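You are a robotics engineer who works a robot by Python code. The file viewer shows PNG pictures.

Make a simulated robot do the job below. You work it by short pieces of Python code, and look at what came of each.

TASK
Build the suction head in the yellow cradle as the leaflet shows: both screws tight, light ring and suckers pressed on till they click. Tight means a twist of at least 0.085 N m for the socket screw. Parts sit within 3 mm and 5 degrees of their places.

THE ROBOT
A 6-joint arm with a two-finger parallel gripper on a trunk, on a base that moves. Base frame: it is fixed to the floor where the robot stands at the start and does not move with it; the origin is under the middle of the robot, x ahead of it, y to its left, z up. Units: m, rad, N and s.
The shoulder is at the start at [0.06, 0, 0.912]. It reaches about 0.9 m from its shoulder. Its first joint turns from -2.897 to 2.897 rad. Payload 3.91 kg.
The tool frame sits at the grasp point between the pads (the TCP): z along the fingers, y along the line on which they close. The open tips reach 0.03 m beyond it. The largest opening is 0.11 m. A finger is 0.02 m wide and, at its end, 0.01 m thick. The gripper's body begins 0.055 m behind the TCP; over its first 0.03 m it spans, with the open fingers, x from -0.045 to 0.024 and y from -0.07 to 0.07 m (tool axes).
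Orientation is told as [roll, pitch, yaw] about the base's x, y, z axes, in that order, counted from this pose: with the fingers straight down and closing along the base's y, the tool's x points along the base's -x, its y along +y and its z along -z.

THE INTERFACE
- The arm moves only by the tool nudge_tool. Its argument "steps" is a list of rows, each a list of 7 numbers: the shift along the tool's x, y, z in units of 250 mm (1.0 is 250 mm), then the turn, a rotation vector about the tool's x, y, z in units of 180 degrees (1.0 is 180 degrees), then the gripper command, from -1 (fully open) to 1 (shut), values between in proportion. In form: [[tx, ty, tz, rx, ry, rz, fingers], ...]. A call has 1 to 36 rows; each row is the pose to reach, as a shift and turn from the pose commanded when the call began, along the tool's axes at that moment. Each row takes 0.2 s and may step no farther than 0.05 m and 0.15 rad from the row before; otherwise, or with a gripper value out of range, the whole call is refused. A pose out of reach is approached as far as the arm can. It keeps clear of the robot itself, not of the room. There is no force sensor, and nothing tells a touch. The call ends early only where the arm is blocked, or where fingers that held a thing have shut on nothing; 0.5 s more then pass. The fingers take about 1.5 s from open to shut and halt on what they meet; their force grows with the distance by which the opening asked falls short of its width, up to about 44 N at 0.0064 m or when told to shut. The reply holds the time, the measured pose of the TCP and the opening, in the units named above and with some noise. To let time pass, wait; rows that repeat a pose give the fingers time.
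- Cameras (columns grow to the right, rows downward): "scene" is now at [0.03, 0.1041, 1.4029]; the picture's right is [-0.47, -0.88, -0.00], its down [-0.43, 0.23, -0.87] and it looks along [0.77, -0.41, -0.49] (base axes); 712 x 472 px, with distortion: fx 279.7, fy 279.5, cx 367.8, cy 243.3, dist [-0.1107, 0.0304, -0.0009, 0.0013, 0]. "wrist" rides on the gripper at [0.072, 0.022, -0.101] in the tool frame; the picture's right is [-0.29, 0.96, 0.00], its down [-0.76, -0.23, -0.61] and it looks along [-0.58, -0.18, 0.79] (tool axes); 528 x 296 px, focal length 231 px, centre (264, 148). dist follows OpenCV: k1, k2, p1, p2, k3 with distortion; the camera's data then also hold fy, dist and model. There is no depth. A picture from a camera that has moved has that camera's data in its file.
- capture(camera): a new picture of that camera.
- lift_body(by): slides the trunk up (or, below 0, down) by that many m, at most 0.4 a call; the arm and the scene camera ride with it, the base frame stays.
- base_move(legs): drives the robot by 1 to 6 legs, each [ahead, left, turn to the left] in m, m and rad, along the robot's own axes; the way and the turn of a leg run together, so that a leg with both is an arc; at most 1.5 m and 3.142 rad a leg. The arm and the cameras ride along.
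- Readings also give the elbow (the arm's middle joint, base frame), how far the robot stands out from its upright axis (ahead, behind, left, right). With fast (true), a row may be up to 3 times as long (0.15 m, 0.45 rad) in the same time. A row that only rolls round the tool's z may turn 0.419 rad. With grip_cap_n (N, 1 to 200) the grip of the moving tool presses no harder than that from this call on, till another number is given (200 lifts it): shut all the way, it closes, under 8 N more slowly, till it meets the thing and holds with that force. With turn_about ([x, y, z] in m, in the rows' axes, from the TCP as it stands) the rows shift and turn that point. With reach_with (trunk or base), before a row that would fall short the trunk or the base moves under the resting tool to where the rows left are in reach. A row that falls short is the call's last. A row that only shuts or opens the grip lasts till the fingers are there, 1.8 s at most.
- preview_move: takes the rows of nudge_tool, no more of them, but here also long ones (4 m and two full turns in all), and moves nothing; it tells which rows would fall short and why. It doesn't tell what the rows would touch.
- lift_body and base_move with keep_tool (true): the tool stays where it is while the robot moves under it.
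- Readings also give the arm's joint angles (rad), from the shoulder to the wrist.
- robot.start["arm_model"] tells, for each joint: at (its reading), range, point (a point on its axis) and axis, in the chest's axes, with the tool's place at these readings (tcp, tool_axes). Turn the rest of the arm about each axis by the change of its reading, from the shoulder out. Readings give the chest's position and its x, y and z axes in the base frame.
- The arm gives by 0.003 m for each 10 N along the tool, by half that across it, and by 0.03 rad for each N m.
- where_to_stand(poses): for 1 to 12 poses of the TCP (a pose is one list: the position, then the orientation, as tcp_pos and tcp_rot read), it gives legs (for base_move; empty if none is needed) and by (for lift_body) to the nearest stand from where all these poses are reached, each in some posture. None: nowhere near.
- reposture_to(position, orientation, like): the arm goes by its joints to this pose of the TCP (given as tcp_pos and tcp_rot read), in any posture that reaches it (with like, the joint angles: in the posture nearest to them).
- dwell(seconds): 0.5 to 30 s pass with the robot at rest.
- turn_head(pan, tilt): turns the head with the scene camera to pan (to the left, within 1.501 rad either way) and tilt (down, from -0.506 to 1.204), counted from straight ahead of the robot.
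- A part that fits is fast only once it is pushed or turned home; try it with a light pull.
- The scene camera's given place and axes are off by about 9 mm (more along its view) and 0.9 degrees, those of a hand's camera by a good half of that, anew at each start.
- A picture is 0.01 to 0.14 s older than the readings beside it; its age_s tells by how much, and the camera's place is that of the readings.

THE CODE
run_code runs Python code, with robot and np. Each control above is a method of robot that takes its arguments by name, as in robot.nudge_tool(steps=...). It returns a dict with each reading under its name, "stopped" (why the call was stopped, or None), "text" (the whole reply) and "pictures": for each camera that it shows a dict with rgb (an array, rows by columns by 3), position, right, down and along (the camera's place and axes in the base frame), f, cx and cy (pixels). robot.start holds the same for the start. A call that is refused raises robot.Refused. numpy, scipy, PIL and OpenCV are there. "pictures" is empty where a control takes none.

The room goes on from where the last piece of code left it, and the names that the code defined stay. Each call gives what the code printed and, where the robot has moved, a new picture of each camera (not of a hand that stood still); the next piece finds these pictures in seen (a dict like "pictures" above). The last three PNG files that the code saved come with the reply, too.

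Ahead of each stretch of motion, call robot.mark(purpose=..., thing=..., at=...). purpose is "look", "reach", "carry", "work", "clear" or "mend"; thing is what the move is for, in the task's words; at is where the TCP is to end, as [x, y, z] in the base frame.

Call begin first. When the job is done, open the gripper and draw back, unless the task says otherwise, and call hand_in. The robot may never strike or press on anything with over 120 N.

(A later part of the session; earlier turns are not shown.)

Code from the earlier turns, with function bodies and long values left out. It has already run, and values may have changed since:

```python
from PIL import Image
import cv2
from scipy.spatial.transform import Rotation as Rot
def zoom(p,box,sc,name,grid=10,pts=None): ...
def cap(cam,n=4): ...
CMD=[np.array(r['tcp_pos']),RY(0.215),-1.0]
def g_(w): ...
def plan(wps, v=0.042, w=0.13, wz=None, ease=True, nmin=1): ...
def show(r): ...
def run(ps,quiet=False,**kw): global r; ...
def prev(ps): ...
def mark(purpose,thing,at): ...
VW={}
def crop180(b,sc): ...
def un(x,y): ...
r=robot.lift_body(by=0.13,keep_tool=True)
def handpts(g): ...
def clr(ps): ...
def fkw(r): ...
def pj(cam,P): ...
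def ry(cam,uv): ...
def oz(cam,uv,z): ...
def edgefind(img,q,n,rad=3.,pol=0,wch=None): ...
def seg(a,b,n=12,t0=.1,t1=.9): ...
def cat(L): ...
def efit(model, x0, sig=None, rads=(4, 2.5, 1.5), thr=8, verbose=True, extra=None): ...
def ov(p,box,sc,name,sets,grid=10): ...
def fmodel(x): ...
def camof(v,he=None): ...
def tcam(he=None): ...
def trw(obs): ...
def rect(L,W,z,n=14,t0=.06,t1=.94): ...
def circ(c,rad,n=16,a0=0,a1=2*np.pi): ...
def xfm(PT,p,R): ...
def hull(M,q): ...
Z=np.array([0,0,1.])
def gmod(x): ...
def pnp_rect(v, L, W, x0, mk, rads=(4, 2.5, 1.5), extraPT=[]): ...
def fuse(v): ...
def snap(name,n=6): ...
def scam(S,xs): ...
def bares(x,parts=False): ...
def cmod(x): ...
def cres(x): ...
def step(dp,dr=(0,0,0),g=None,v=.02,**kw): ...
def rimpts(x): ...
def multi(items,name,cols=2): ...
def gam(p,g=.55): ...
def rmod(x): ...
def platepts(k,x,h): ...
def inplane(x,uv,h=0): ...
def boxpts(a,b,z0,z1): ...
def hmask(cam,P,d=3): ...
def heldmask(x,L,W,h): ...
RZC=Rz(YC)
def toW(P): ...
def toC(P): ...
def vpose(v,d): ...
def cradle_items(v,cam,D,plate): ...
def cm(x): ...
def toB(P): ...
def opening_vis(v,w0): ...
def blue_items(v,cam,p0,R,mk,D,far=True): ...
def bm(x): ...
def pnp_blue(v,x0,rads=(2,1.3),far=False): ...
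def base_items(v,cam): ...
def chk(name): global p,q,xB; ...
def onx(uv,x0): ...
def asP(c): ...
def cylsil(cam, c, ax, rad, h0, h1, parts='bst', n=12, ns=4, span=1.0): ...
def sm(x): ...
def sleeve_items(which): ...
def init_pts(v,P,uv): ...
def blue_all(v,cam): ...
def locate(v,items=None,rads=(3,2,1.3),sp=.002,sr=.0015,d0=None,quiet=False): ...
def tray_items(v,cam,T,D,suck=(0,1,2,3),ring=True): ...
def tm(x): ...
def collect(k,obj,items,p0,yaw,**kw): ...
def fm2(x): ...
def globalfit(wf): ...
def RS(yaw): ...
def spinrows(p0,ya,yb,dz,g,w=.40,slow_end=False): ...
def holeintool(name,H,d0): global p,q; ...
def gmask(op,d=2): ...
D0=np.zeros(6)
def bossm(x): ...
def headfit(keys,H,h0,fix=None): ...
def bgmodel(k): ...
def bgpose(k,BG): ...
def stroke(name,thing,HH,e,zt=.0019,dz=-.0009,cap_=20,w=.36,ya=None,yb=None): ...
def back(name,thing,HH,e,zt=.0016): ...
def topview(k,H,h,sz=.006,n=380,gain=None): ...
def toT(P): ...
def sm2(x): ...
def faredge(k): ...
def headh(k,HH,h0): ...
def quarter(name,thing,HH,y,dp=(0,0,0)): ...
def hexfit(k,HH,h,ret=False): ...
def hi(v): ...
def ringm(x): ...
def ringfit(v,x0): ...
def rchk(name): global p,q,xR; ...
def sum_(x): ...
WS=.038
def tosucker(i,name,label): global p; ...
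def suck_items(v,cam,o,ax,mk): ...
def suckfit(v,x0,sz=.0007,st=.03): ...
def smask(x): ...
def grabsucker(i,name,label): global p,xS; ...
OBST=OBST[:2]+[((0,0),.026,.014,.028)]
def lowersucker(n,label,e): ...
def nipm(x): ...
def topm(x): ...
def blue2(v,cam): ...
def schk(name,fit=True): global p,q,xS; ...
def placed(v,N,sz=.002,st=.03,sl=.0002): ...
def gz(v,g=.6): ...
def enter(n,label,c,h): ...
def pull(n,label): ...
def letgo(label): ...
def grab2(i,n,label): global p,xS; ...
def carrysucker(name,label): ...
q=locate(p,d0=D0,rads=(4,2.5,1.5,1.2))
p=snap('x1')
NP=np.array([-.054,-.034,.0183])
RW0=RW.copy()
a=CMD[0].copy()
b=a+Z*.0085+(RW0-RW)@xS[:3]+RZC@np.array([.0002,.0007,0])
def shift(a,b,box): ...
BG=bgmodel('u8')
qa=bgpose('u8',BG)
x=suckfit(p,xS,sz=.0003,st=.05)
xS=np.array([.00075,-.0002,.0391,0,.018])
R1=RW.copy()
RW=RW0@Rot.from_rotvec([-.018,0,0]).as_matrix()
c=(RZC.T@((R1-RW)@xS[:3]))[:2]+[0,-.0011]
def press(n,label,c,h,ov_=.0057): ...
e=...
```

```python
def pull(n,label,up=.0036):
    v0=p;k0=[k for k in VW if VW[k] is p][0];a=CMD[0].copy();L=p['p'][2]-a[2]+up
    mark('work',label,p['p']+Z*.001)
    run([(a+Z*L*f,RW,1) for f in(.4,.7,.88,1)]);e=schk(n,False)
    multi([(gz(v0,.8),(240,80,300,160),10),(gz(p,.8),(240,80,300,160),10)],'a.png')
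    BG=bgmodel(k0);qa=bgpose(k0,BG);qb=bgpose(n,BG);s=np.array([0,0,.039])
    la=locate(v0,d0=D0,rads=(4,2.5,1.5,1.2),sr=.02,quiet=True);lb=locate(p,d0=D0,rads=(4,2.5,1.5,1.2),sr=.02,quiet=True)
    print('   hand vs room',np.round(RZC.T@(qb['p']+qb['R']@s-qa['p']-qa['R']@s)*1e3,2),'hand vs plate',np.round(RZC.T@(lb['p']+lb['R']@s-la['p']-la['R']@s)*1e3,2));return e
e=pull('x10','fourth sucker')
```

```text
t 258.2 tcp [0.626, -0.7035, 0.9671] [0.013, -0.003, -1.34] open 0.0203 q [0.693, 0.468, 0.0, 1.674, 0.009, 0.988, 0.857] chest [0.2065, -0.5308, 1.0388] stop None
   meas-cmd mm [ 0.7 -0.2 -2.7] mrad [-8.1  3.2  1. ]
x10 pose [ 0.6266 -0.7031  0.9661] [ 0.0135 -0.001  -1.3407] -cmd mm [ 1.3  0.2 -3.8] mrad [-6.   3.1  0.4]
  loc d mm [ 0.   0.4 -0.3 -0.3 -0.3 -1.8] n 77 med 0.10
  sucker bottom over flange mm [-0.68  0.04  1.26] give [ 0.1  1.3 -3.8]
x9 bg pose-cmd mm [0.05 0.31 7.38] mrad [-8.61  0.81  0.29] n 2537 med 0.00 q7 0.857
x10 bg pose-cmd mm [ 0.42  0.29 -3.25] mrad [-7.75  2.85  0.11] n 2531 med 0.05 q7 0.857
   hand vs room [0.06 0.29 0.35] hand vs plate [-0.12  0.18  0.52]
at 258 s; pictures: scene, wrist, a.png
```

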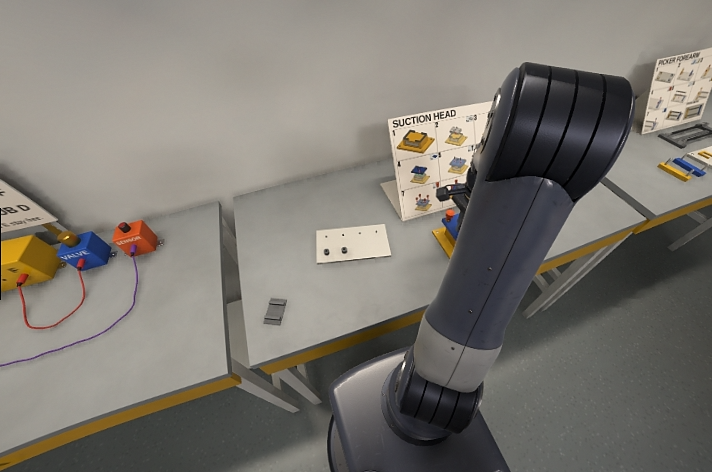

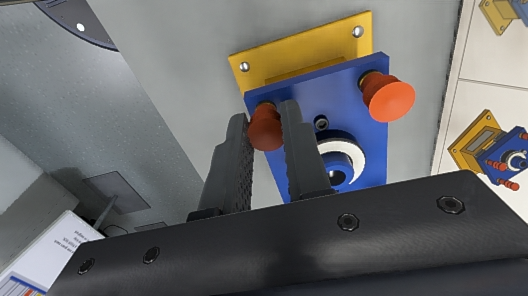

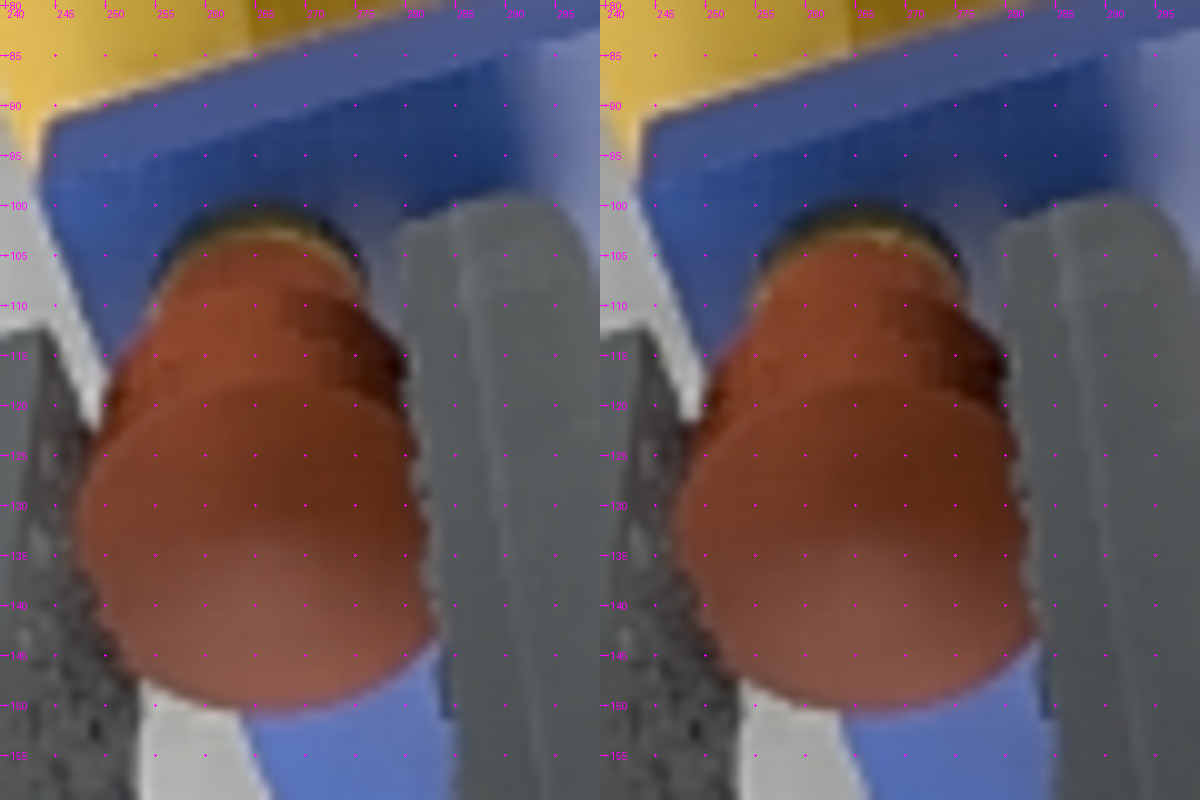

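```python
a=CMD[0].copy();mark('work','fourth sucker',p['p']+Z*.001)
run([(a+Z*.0014,RW,1)]);e=schk('x11',False)
BG=bgmodel('x9');qa=bgpose('x9',BG);qb=bgpose('x11',BG);s=np.array([0,0,.039])
la=locate(VW['x9'],d0=D0,rads=(4,2.5,1.5,1.2),sr=.02,quiet=True);lb=locate(p,d0=D0,rads=(4,2.5,1.5,1.2),sr=.02,quiet=True)
print('   hand vs room',np.round(RZC.T@(qb['p']+qb['R']@s-qa['p']-qa['R']@s)*1e3,2),'hand vs plate',np.round(RZC.T@(lb['p']+lb['R']@s-la['p']-la['R']@s)*1e3,2))
multi([(gz(VW['x9'],.8),(240,80,300,160),10),(gz(p,.8),(240,80,300,160),10)],'a.png')
```

```text
t 258.8 tcp [0.6256, -0.7025, 0.9707] [0.02, 0.001, -1.341] open 0.0203 q [0.695, 0.461, 0.0, 1.67, 0.014, 0.997, 0.853] chest [0.2062, -0.5304, 1.0392] stop None
   meas-cmd mm [ 0.3  0.8 -0.5] mrad [-2.6 -2.7 -0. ]
x11 pose [ 0.6261 -0.7027  0.9706] [ 0.0188  0.0008 -1.3412] -cmd mm [ 0.8  0.6 -0.7] mrad [-3.  -1.6 -0.2]
  loc d mm [ 0.   0.3  0.  -0.8  0.5  3.4] n 81 med 0.14
  sucker bottom over flange mm [-1.12 -0.18  6.14] give [-0.4  0.9 -0.7]
x9 bg pose-cmd mm [0.05 0.31 7.38] mrad [-8.61  0.81  0.29] n 2537 med 0.00 q7 0.857
x11 bg pose-cmd mm [0.54 0.75 0.05] mrad [-5.69 -1.33 -0.62] n 2458 med 0.09 q7 0.853
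   hand vs room [-0.41  0.69  5.05] hand vs plate [-0.56 -0.04  5.42]
at 259 s; pictures: scene, wrist, a.png
```

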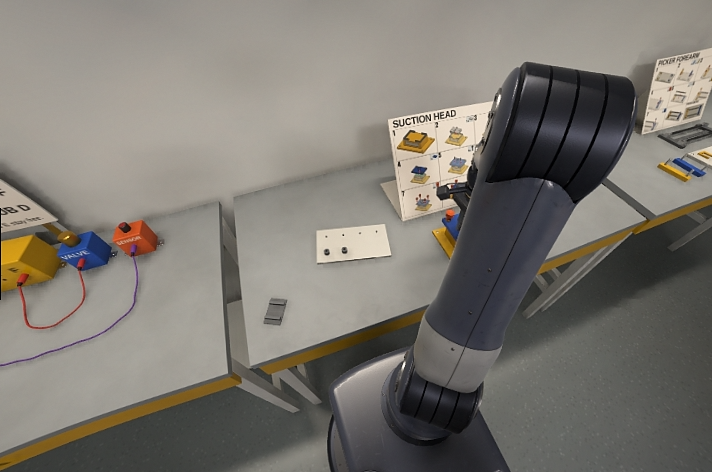

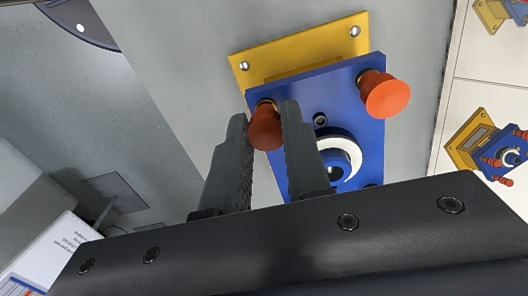

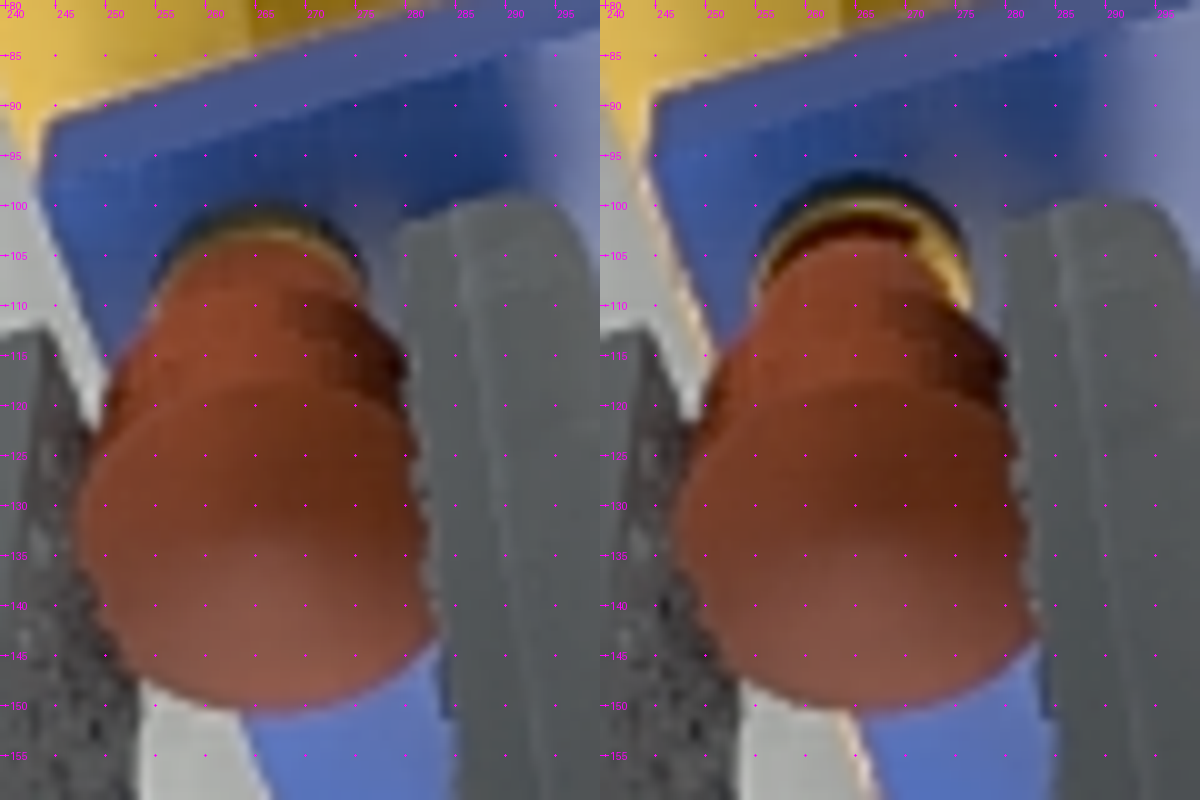

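```python
a=CMD[0].copy();b=a+Z*.007+RZC@np.array([.0003,0,0])
mark('mend','fourth sucker',b)
run([(a+Z*.0045,RW,1),(b,RW,1)]);e=schk('x12',False)
assert e[2]>.0112
c=np.clip((np.array([-.0006,.0002])-e[:2])*.8,-.0012,.0012)
e=enter('x13','fourth sucker',c,e[2])
if e[2]<.0075: e=press('x14','fourth sucker',[0,0],e[2],.0092)
multi([(gz(VW['x9'],.8),(240,80,300,160),10),(gz(p,.8),(240,80,300,160),10)],'a.png')
```

```text
t 259.7 tcp [0.6253, -0.7038, 0.9778] [0.019, 0.001, -1.34] open 0.0203 q [0.695, 0.447, 0.0, 1.662, 0.014, 1.019, 0.853] chest [0.2062, -0.5304, 1.0391] stop None
   meas-cmd mm [-0.1 -0.2 -0.4] mrad [-2.8 -1.7  1. ]
x12 pose [ 0.6261 -0.7028  0.9779] [ 0.0179  0.0013 -1.3405] -cmd mm [ 0.7  0.8 -0.3] mrad [-2.8 -0.6  0.5]
  loc d mm [-0.2  0.5 -0.1 -0.5  0.9  0.9] n 82 med 0.07
  sucker bottom over flange mm [-1.33 -0.43 13.37] give [-0.7  0.9 -0.3]
t 261.3 tcp [0.6272, -0.7031, 0.9698] [0.017, 0.001, -1.34] open 0.0203 q [0.695, 0.464, 0.0, 1.665, 0.014, 0.998, 0.853] chest [0.2061, -0.5303, 1.0391] stop None
   meas-cmd mm [ 1.2  1.  -0.6] mrad [-3.3  0.2  1. ]
x13 pose [ 0.6276 -0.703   0.9701] [ 0.0177  0.001  -1.3406] -cmd mm [ 1.6  1.1 -0.3] mrad [-3.1 -0.5  0.4]
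  loc d mm [-0.8  0.  -0.2 -0.7  0.3  3.6] n 83 med 0.11
  sucker bottom over flange mm [-0.46  0.38  5.42] give [-0.7  1.8 -0.3]
t 262.3 tcp [0.6273, -0.7034, 0.9671] [0.019, -0.001, -1.34] open 0.0203 q [0.695, 0.475, 0.0, 1.67, 0.014, 0.983, 0.853] chest [0.204, -0.5299, 1.0402] stop None
   meas-cmd mm [ 1.3  0.7 10.5] mrad [-4.7 -2.2  1. ]
x14 pose [ 0.6264 -0.7028  0.966 ] [ 0.0186 -0.0001 -1.3414] -cmd mm [0.4 1.2 9.4] mrad [-3.9 -1.6 -0.4]
  loc d mm [ 0.1  0.1 -0.3 -0.8  0.5  3.9] n 77 med 0.13
  sucker bottom over flange mm [-0.7   0.04  1.2 ] give [-1.1  0.6  9.4]
at 262 s; pictures: scene, wrist, a.png
```

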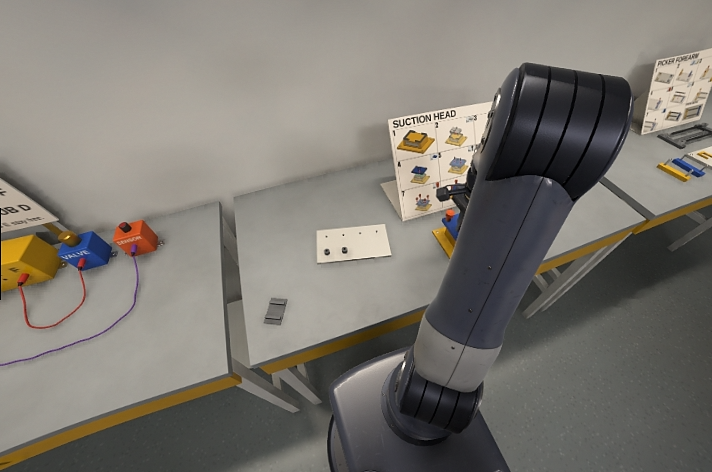

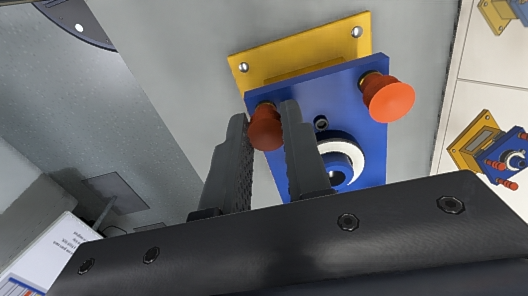

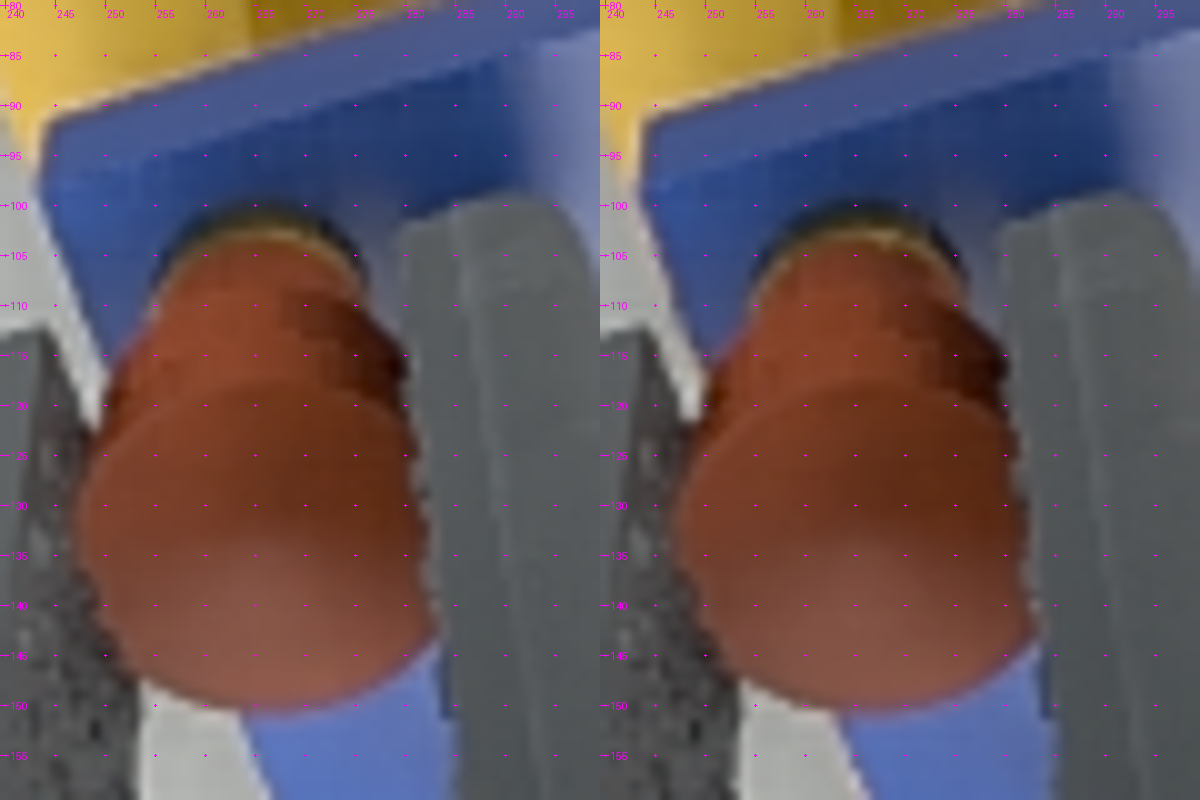

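```python
up=VW['x10']['cmd'][0][2]-.0012-p['p'][2];print(up)
e=pull('x15','fourth sucker',up)
```

```text
0.002653068696473526
t 263.5 tcp [0.6261, -0.7041, 0.9673] [0.013, 0.003, -1.34] open 0.0203 q [0.696, 0.471, 0.0, 1.665, 0.014, 0.997, 0.852] chest [0.2068, -0.5304, 1.0395] stop None
   meas-cmd mm [ 0.1 -0.  -1.3] mrad [-2.2  4.6  1. ]
x15 pose [ 0.6272 -0.704   0.9668] [ 0.0138  0.0045 -1.3408] -cmd mm [ 1.2  0.1 -1.9] mrad [-0.6  4.1  0.2]
  loc d mm [-0.4  1.3 -0.4 -1.1 -0.7 -1. ] n 76 med 0.12
  sucker bottom over flange mm [-0.86  0.3   1.91] give [ 0.2  1.2 -1.9]
x14 bg pose-cmd mm [0.38 1.21 9.42] mrad [-3.93 -1.57 -0.43] n 2566 med 0.00 q7 0.853
x15 bg pose-cmd mm [ 1.08  0.52 -1.39] mrad [-0.17  4.27 -1.93] n 2526 med 0.08 q7 0.852
   hand vs room [0.64 0.33 1.26] hand vs plate [ 0.    0.06 -0.05]
at 264 s; pictures: scene, wrist, a.png
```

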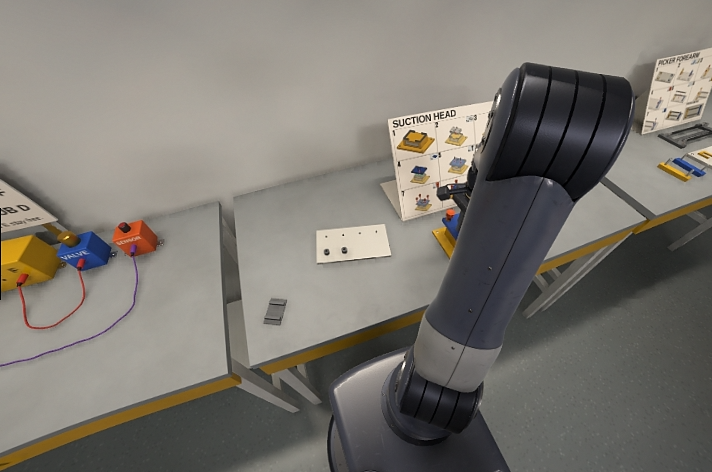

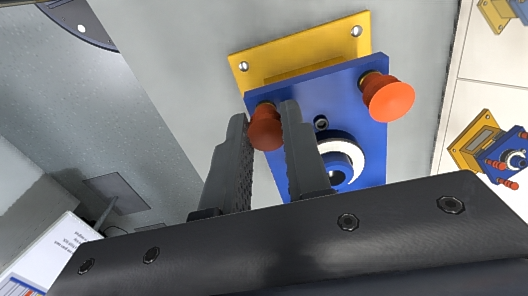

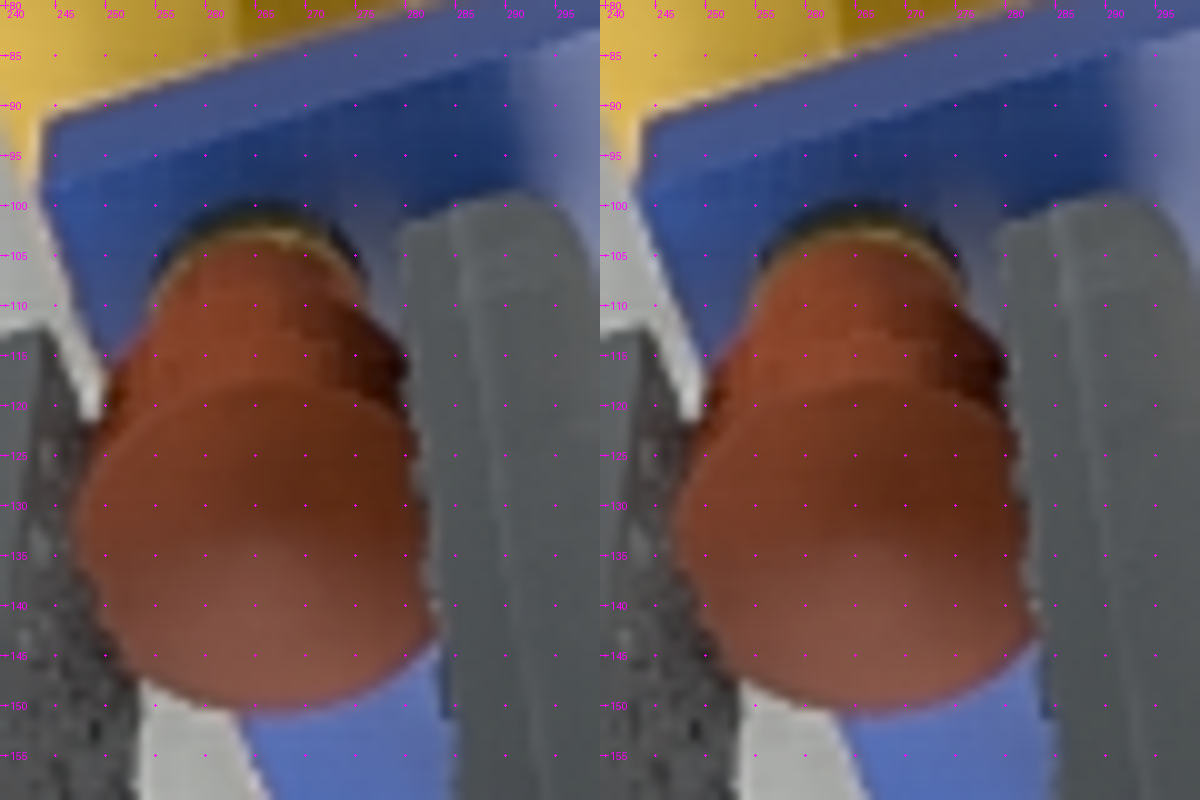

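```python
a=CMD[0]-Z*.003
mark('clear','fourth sucker',a)
run([(a,RW,1),(a,RW,g_(WS))]);assert r['opening']>.03
OBST.append((tuple(NP[:2]),.012,.014,.046))
p=snap('y1');q=locate(p,d0=D0,rads=(4,2.5,1.5,1.2));pa=placed(p,NP);pb=placed(p,np.array([-.054,.034,.0183]));ov(p,(200,0,430,210),5,'b.png',[p['pts'],pa,pb])
end=toW([.03,-.05,.175])
ps=plan([(a+Z*.035,RW,g_(WS)),(end,RW0,g_(.08))],v=.034);print(len(ps),clr(ps).min());prev(ps)
mark('clear','suction head',end);run(ps);p=snap('y2',10)
Image.fromarray(p['rgb']).resize((1584,888),Image.BICUBIC).save('a.png')
```

```text
t 264.2 tcp [0.6268, -0.7037, 0.9666] [0.023, 0.002, -1.342] open 0.0382 q [0.698, 0.468, 0.0, 1.674, 0.017, 0.983, 0.846] chest [0.2066, -0.5303, 1.0397] stop None
   meas-cmd mm [0.8 0.4 1. ] mrad [-0.9 -5.4 -1. ]
y1 pose [ 0.6269 -0.7039  0.9663] [ 0.0224  0.0011 -1.3407] -cmd mm [0.9 0.1 0.7] mrad [-2.  -5.   0.3]
  loc d mm [-0.7  1.  -0.3 -0.4 -0.1  1.1] n 71 med 0.09
placed [-0.054  -0.034   0.0183] [-1.89  0.2   1.99 31.12 -9.03] 57
placed [-0.054   0.034   0.0183] [-2.25 -1.43  2.85 24.52 11.4 ] 63
7 0.15895677915427953
every row is in reach
t 266.4 tcp [0.6313, -0.7872, 1.0812] [0.002, 0.001, -1.34] open 0.0803 q [0.85, 0.45, 0.0, 1.312, 0.002, 1.377, 0.703] chest [0.2065, -0.5305, 1.0396] stop None
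   meas-cmd mm [ 0.9  0.9 -0.9] mrad [-2.6 -2.7  1. ]
y2 pose [ 0.6317 -0.7874  1.0813] [ 0.0028  0.0017 -1.3397] -cmd mm [ 1.2  0.6 -0.8] mrad [-1.7 -3.3  1.3]
at 266 s; pictures: scene, wrist, b.png, a.png
```

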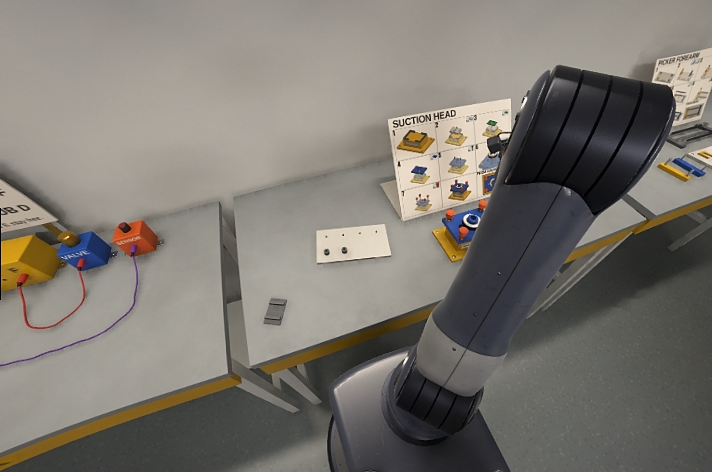

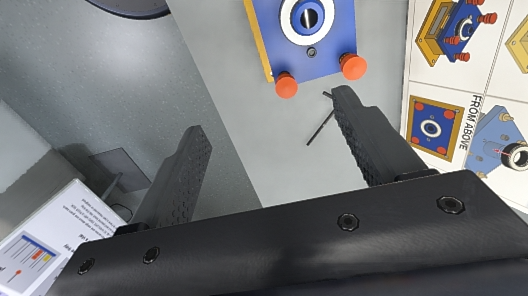

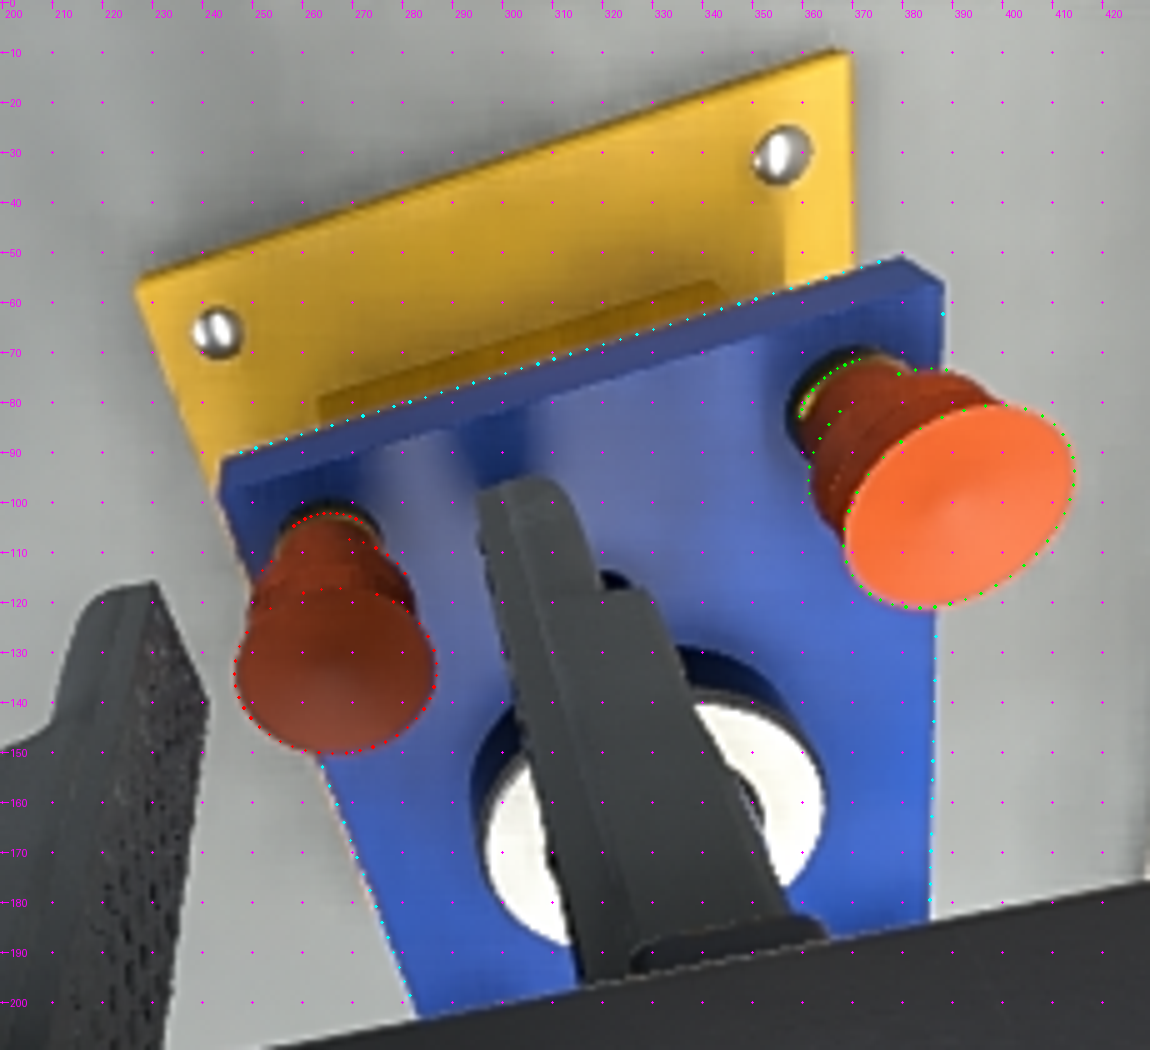

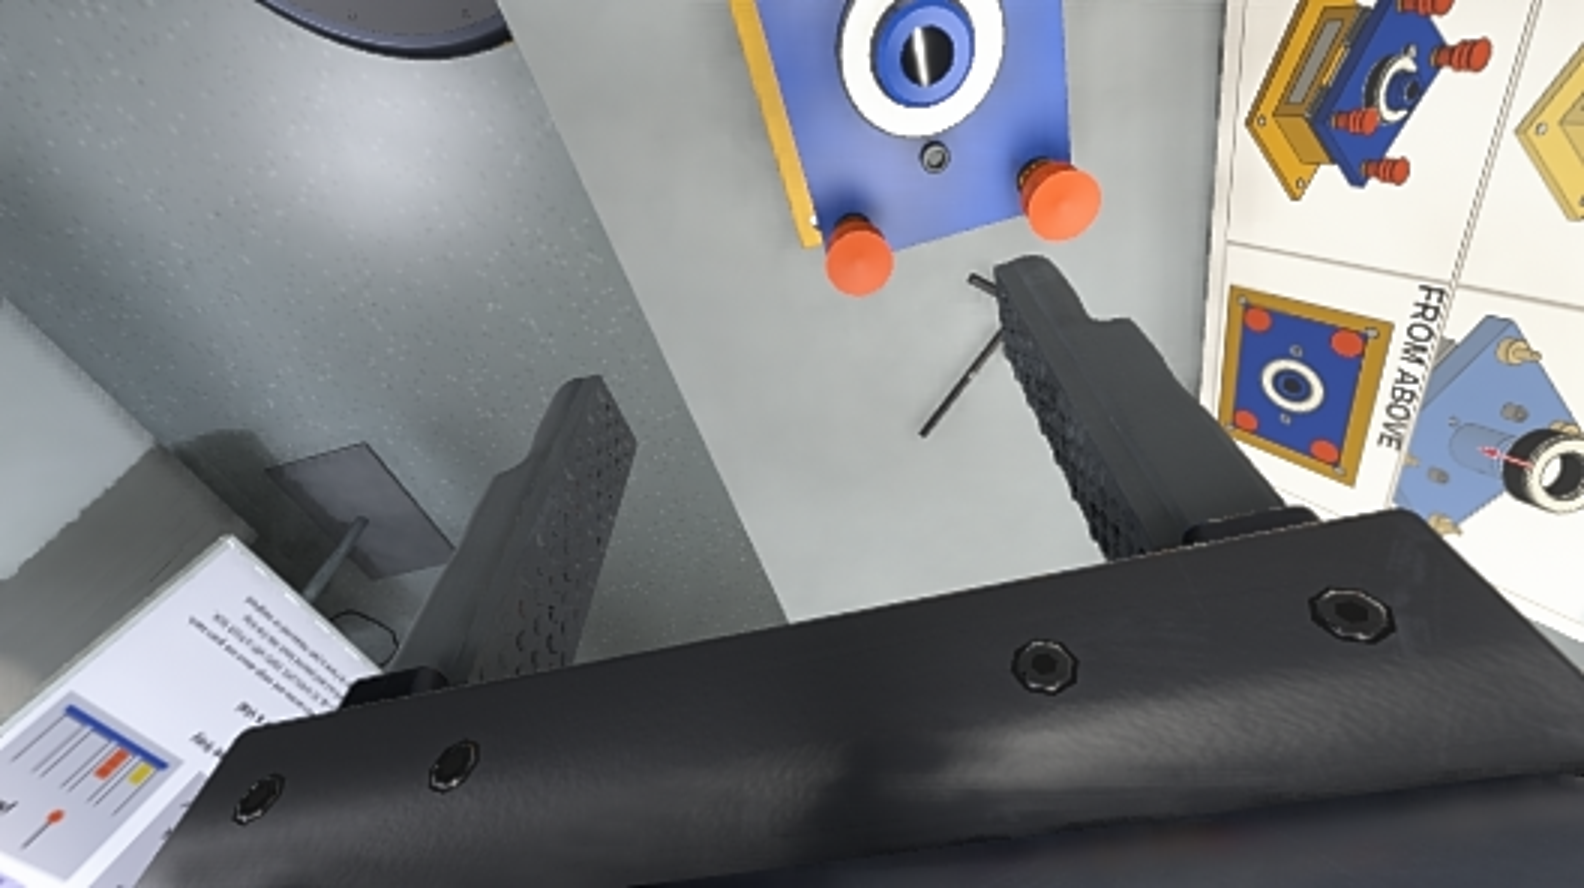

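```python
for k in['x12','y1','y2']:
    locate(VW[k],d0=D0,rads=(4,2.5,1.5,1.2),sr=.02)
for k,N in[('y2',[.054,.034]),('y2',[.054,-.034]),('y1',[-.054,.034]),('y1',[-.054,-.034])]: placed(VW[k],np.r_[N,.0183],st=.001)
s=cap('scene',8);zoom(s,(380,90,540,280),6,'a.png',grid=0)
ov(p,(235,0,385,110),8,'b.png',[p['pts']])
```

```text
loc d mm [-0.2  0.6 -0.1 -3.6  2.6  1.9] n 70 med 0.08
  loc d mm [-0.9  1.  -0.5 -3.1 -2.   1.8] n 71 med 0.09
  loc d mm [-0.4  0.4 -0.3 -1.5 -0.1  0.4] n 45 med 0.07
placed [0.054  0.034  0.0183] [-0.33 -0.18  0.42  0.44  0.2 ] 65
placed [ 0.054  -0.034   0.0183] [ 0.03 -0.03 -0.05 -0.49 -0.  ] 62
placed [-0.054   0.034   0.0183] [-1.4  -0.99  2.13  0.69  0.17] 60
placed [-0.054  -0.034   0.0183] [-1.19 -0.12  1.64  1.13 -0.19] 55
at 266 s; pictures: a.png, b.png
```

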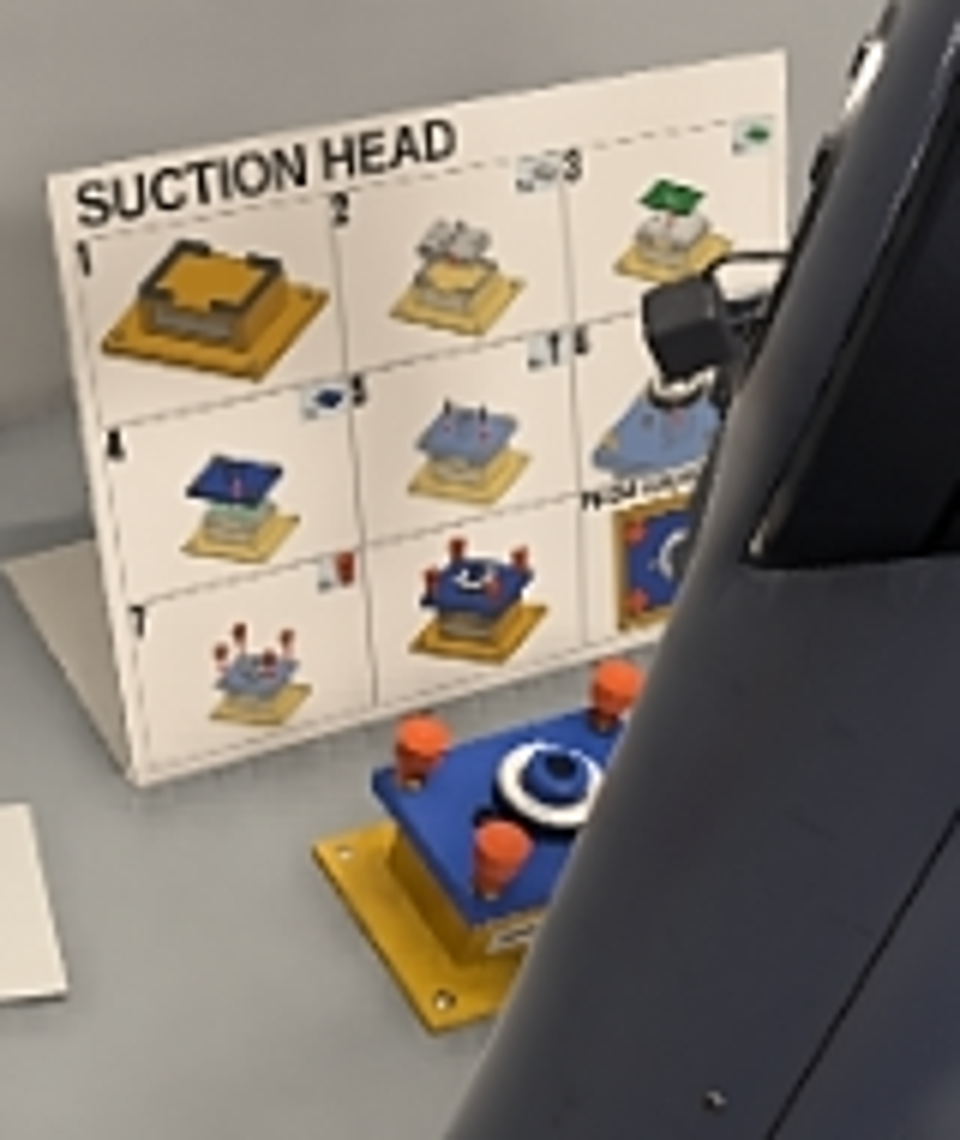

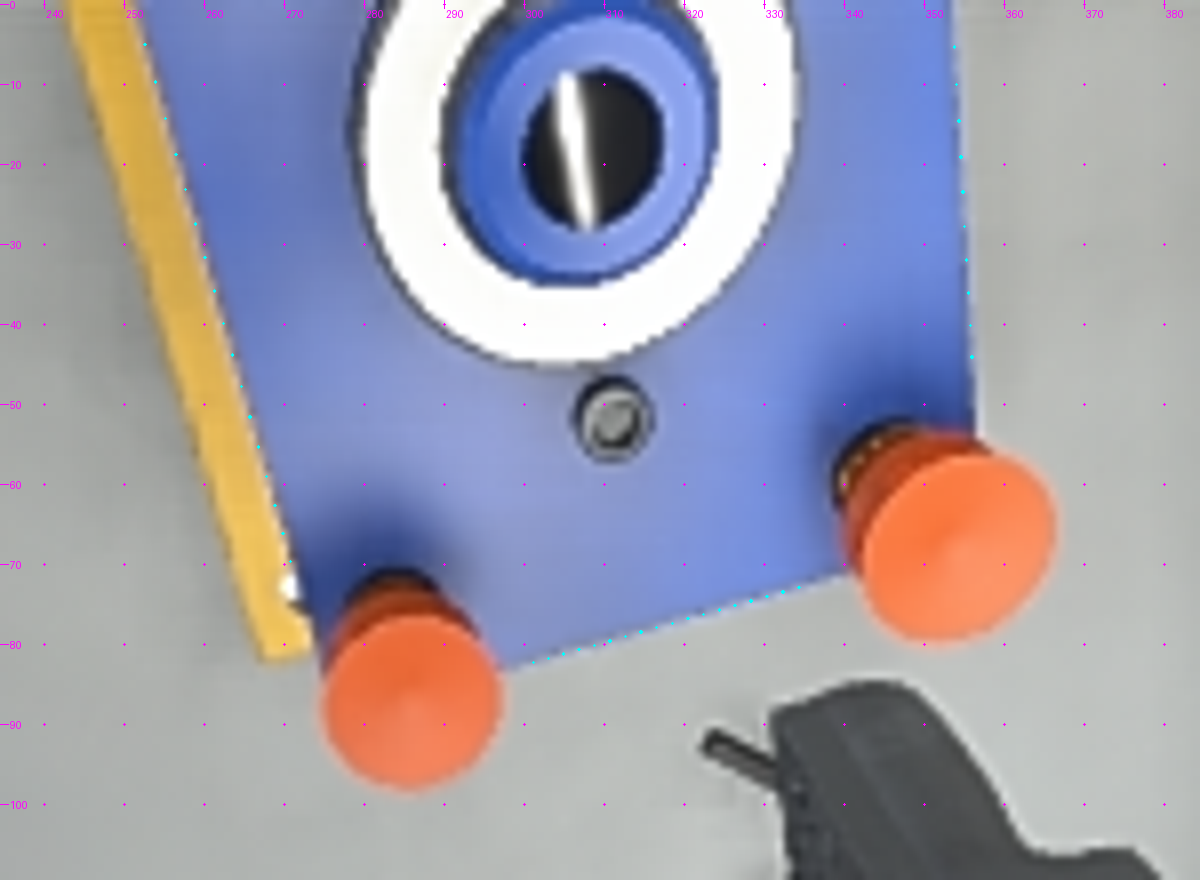

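Request:
hand_in()

```text
Handed in.
```

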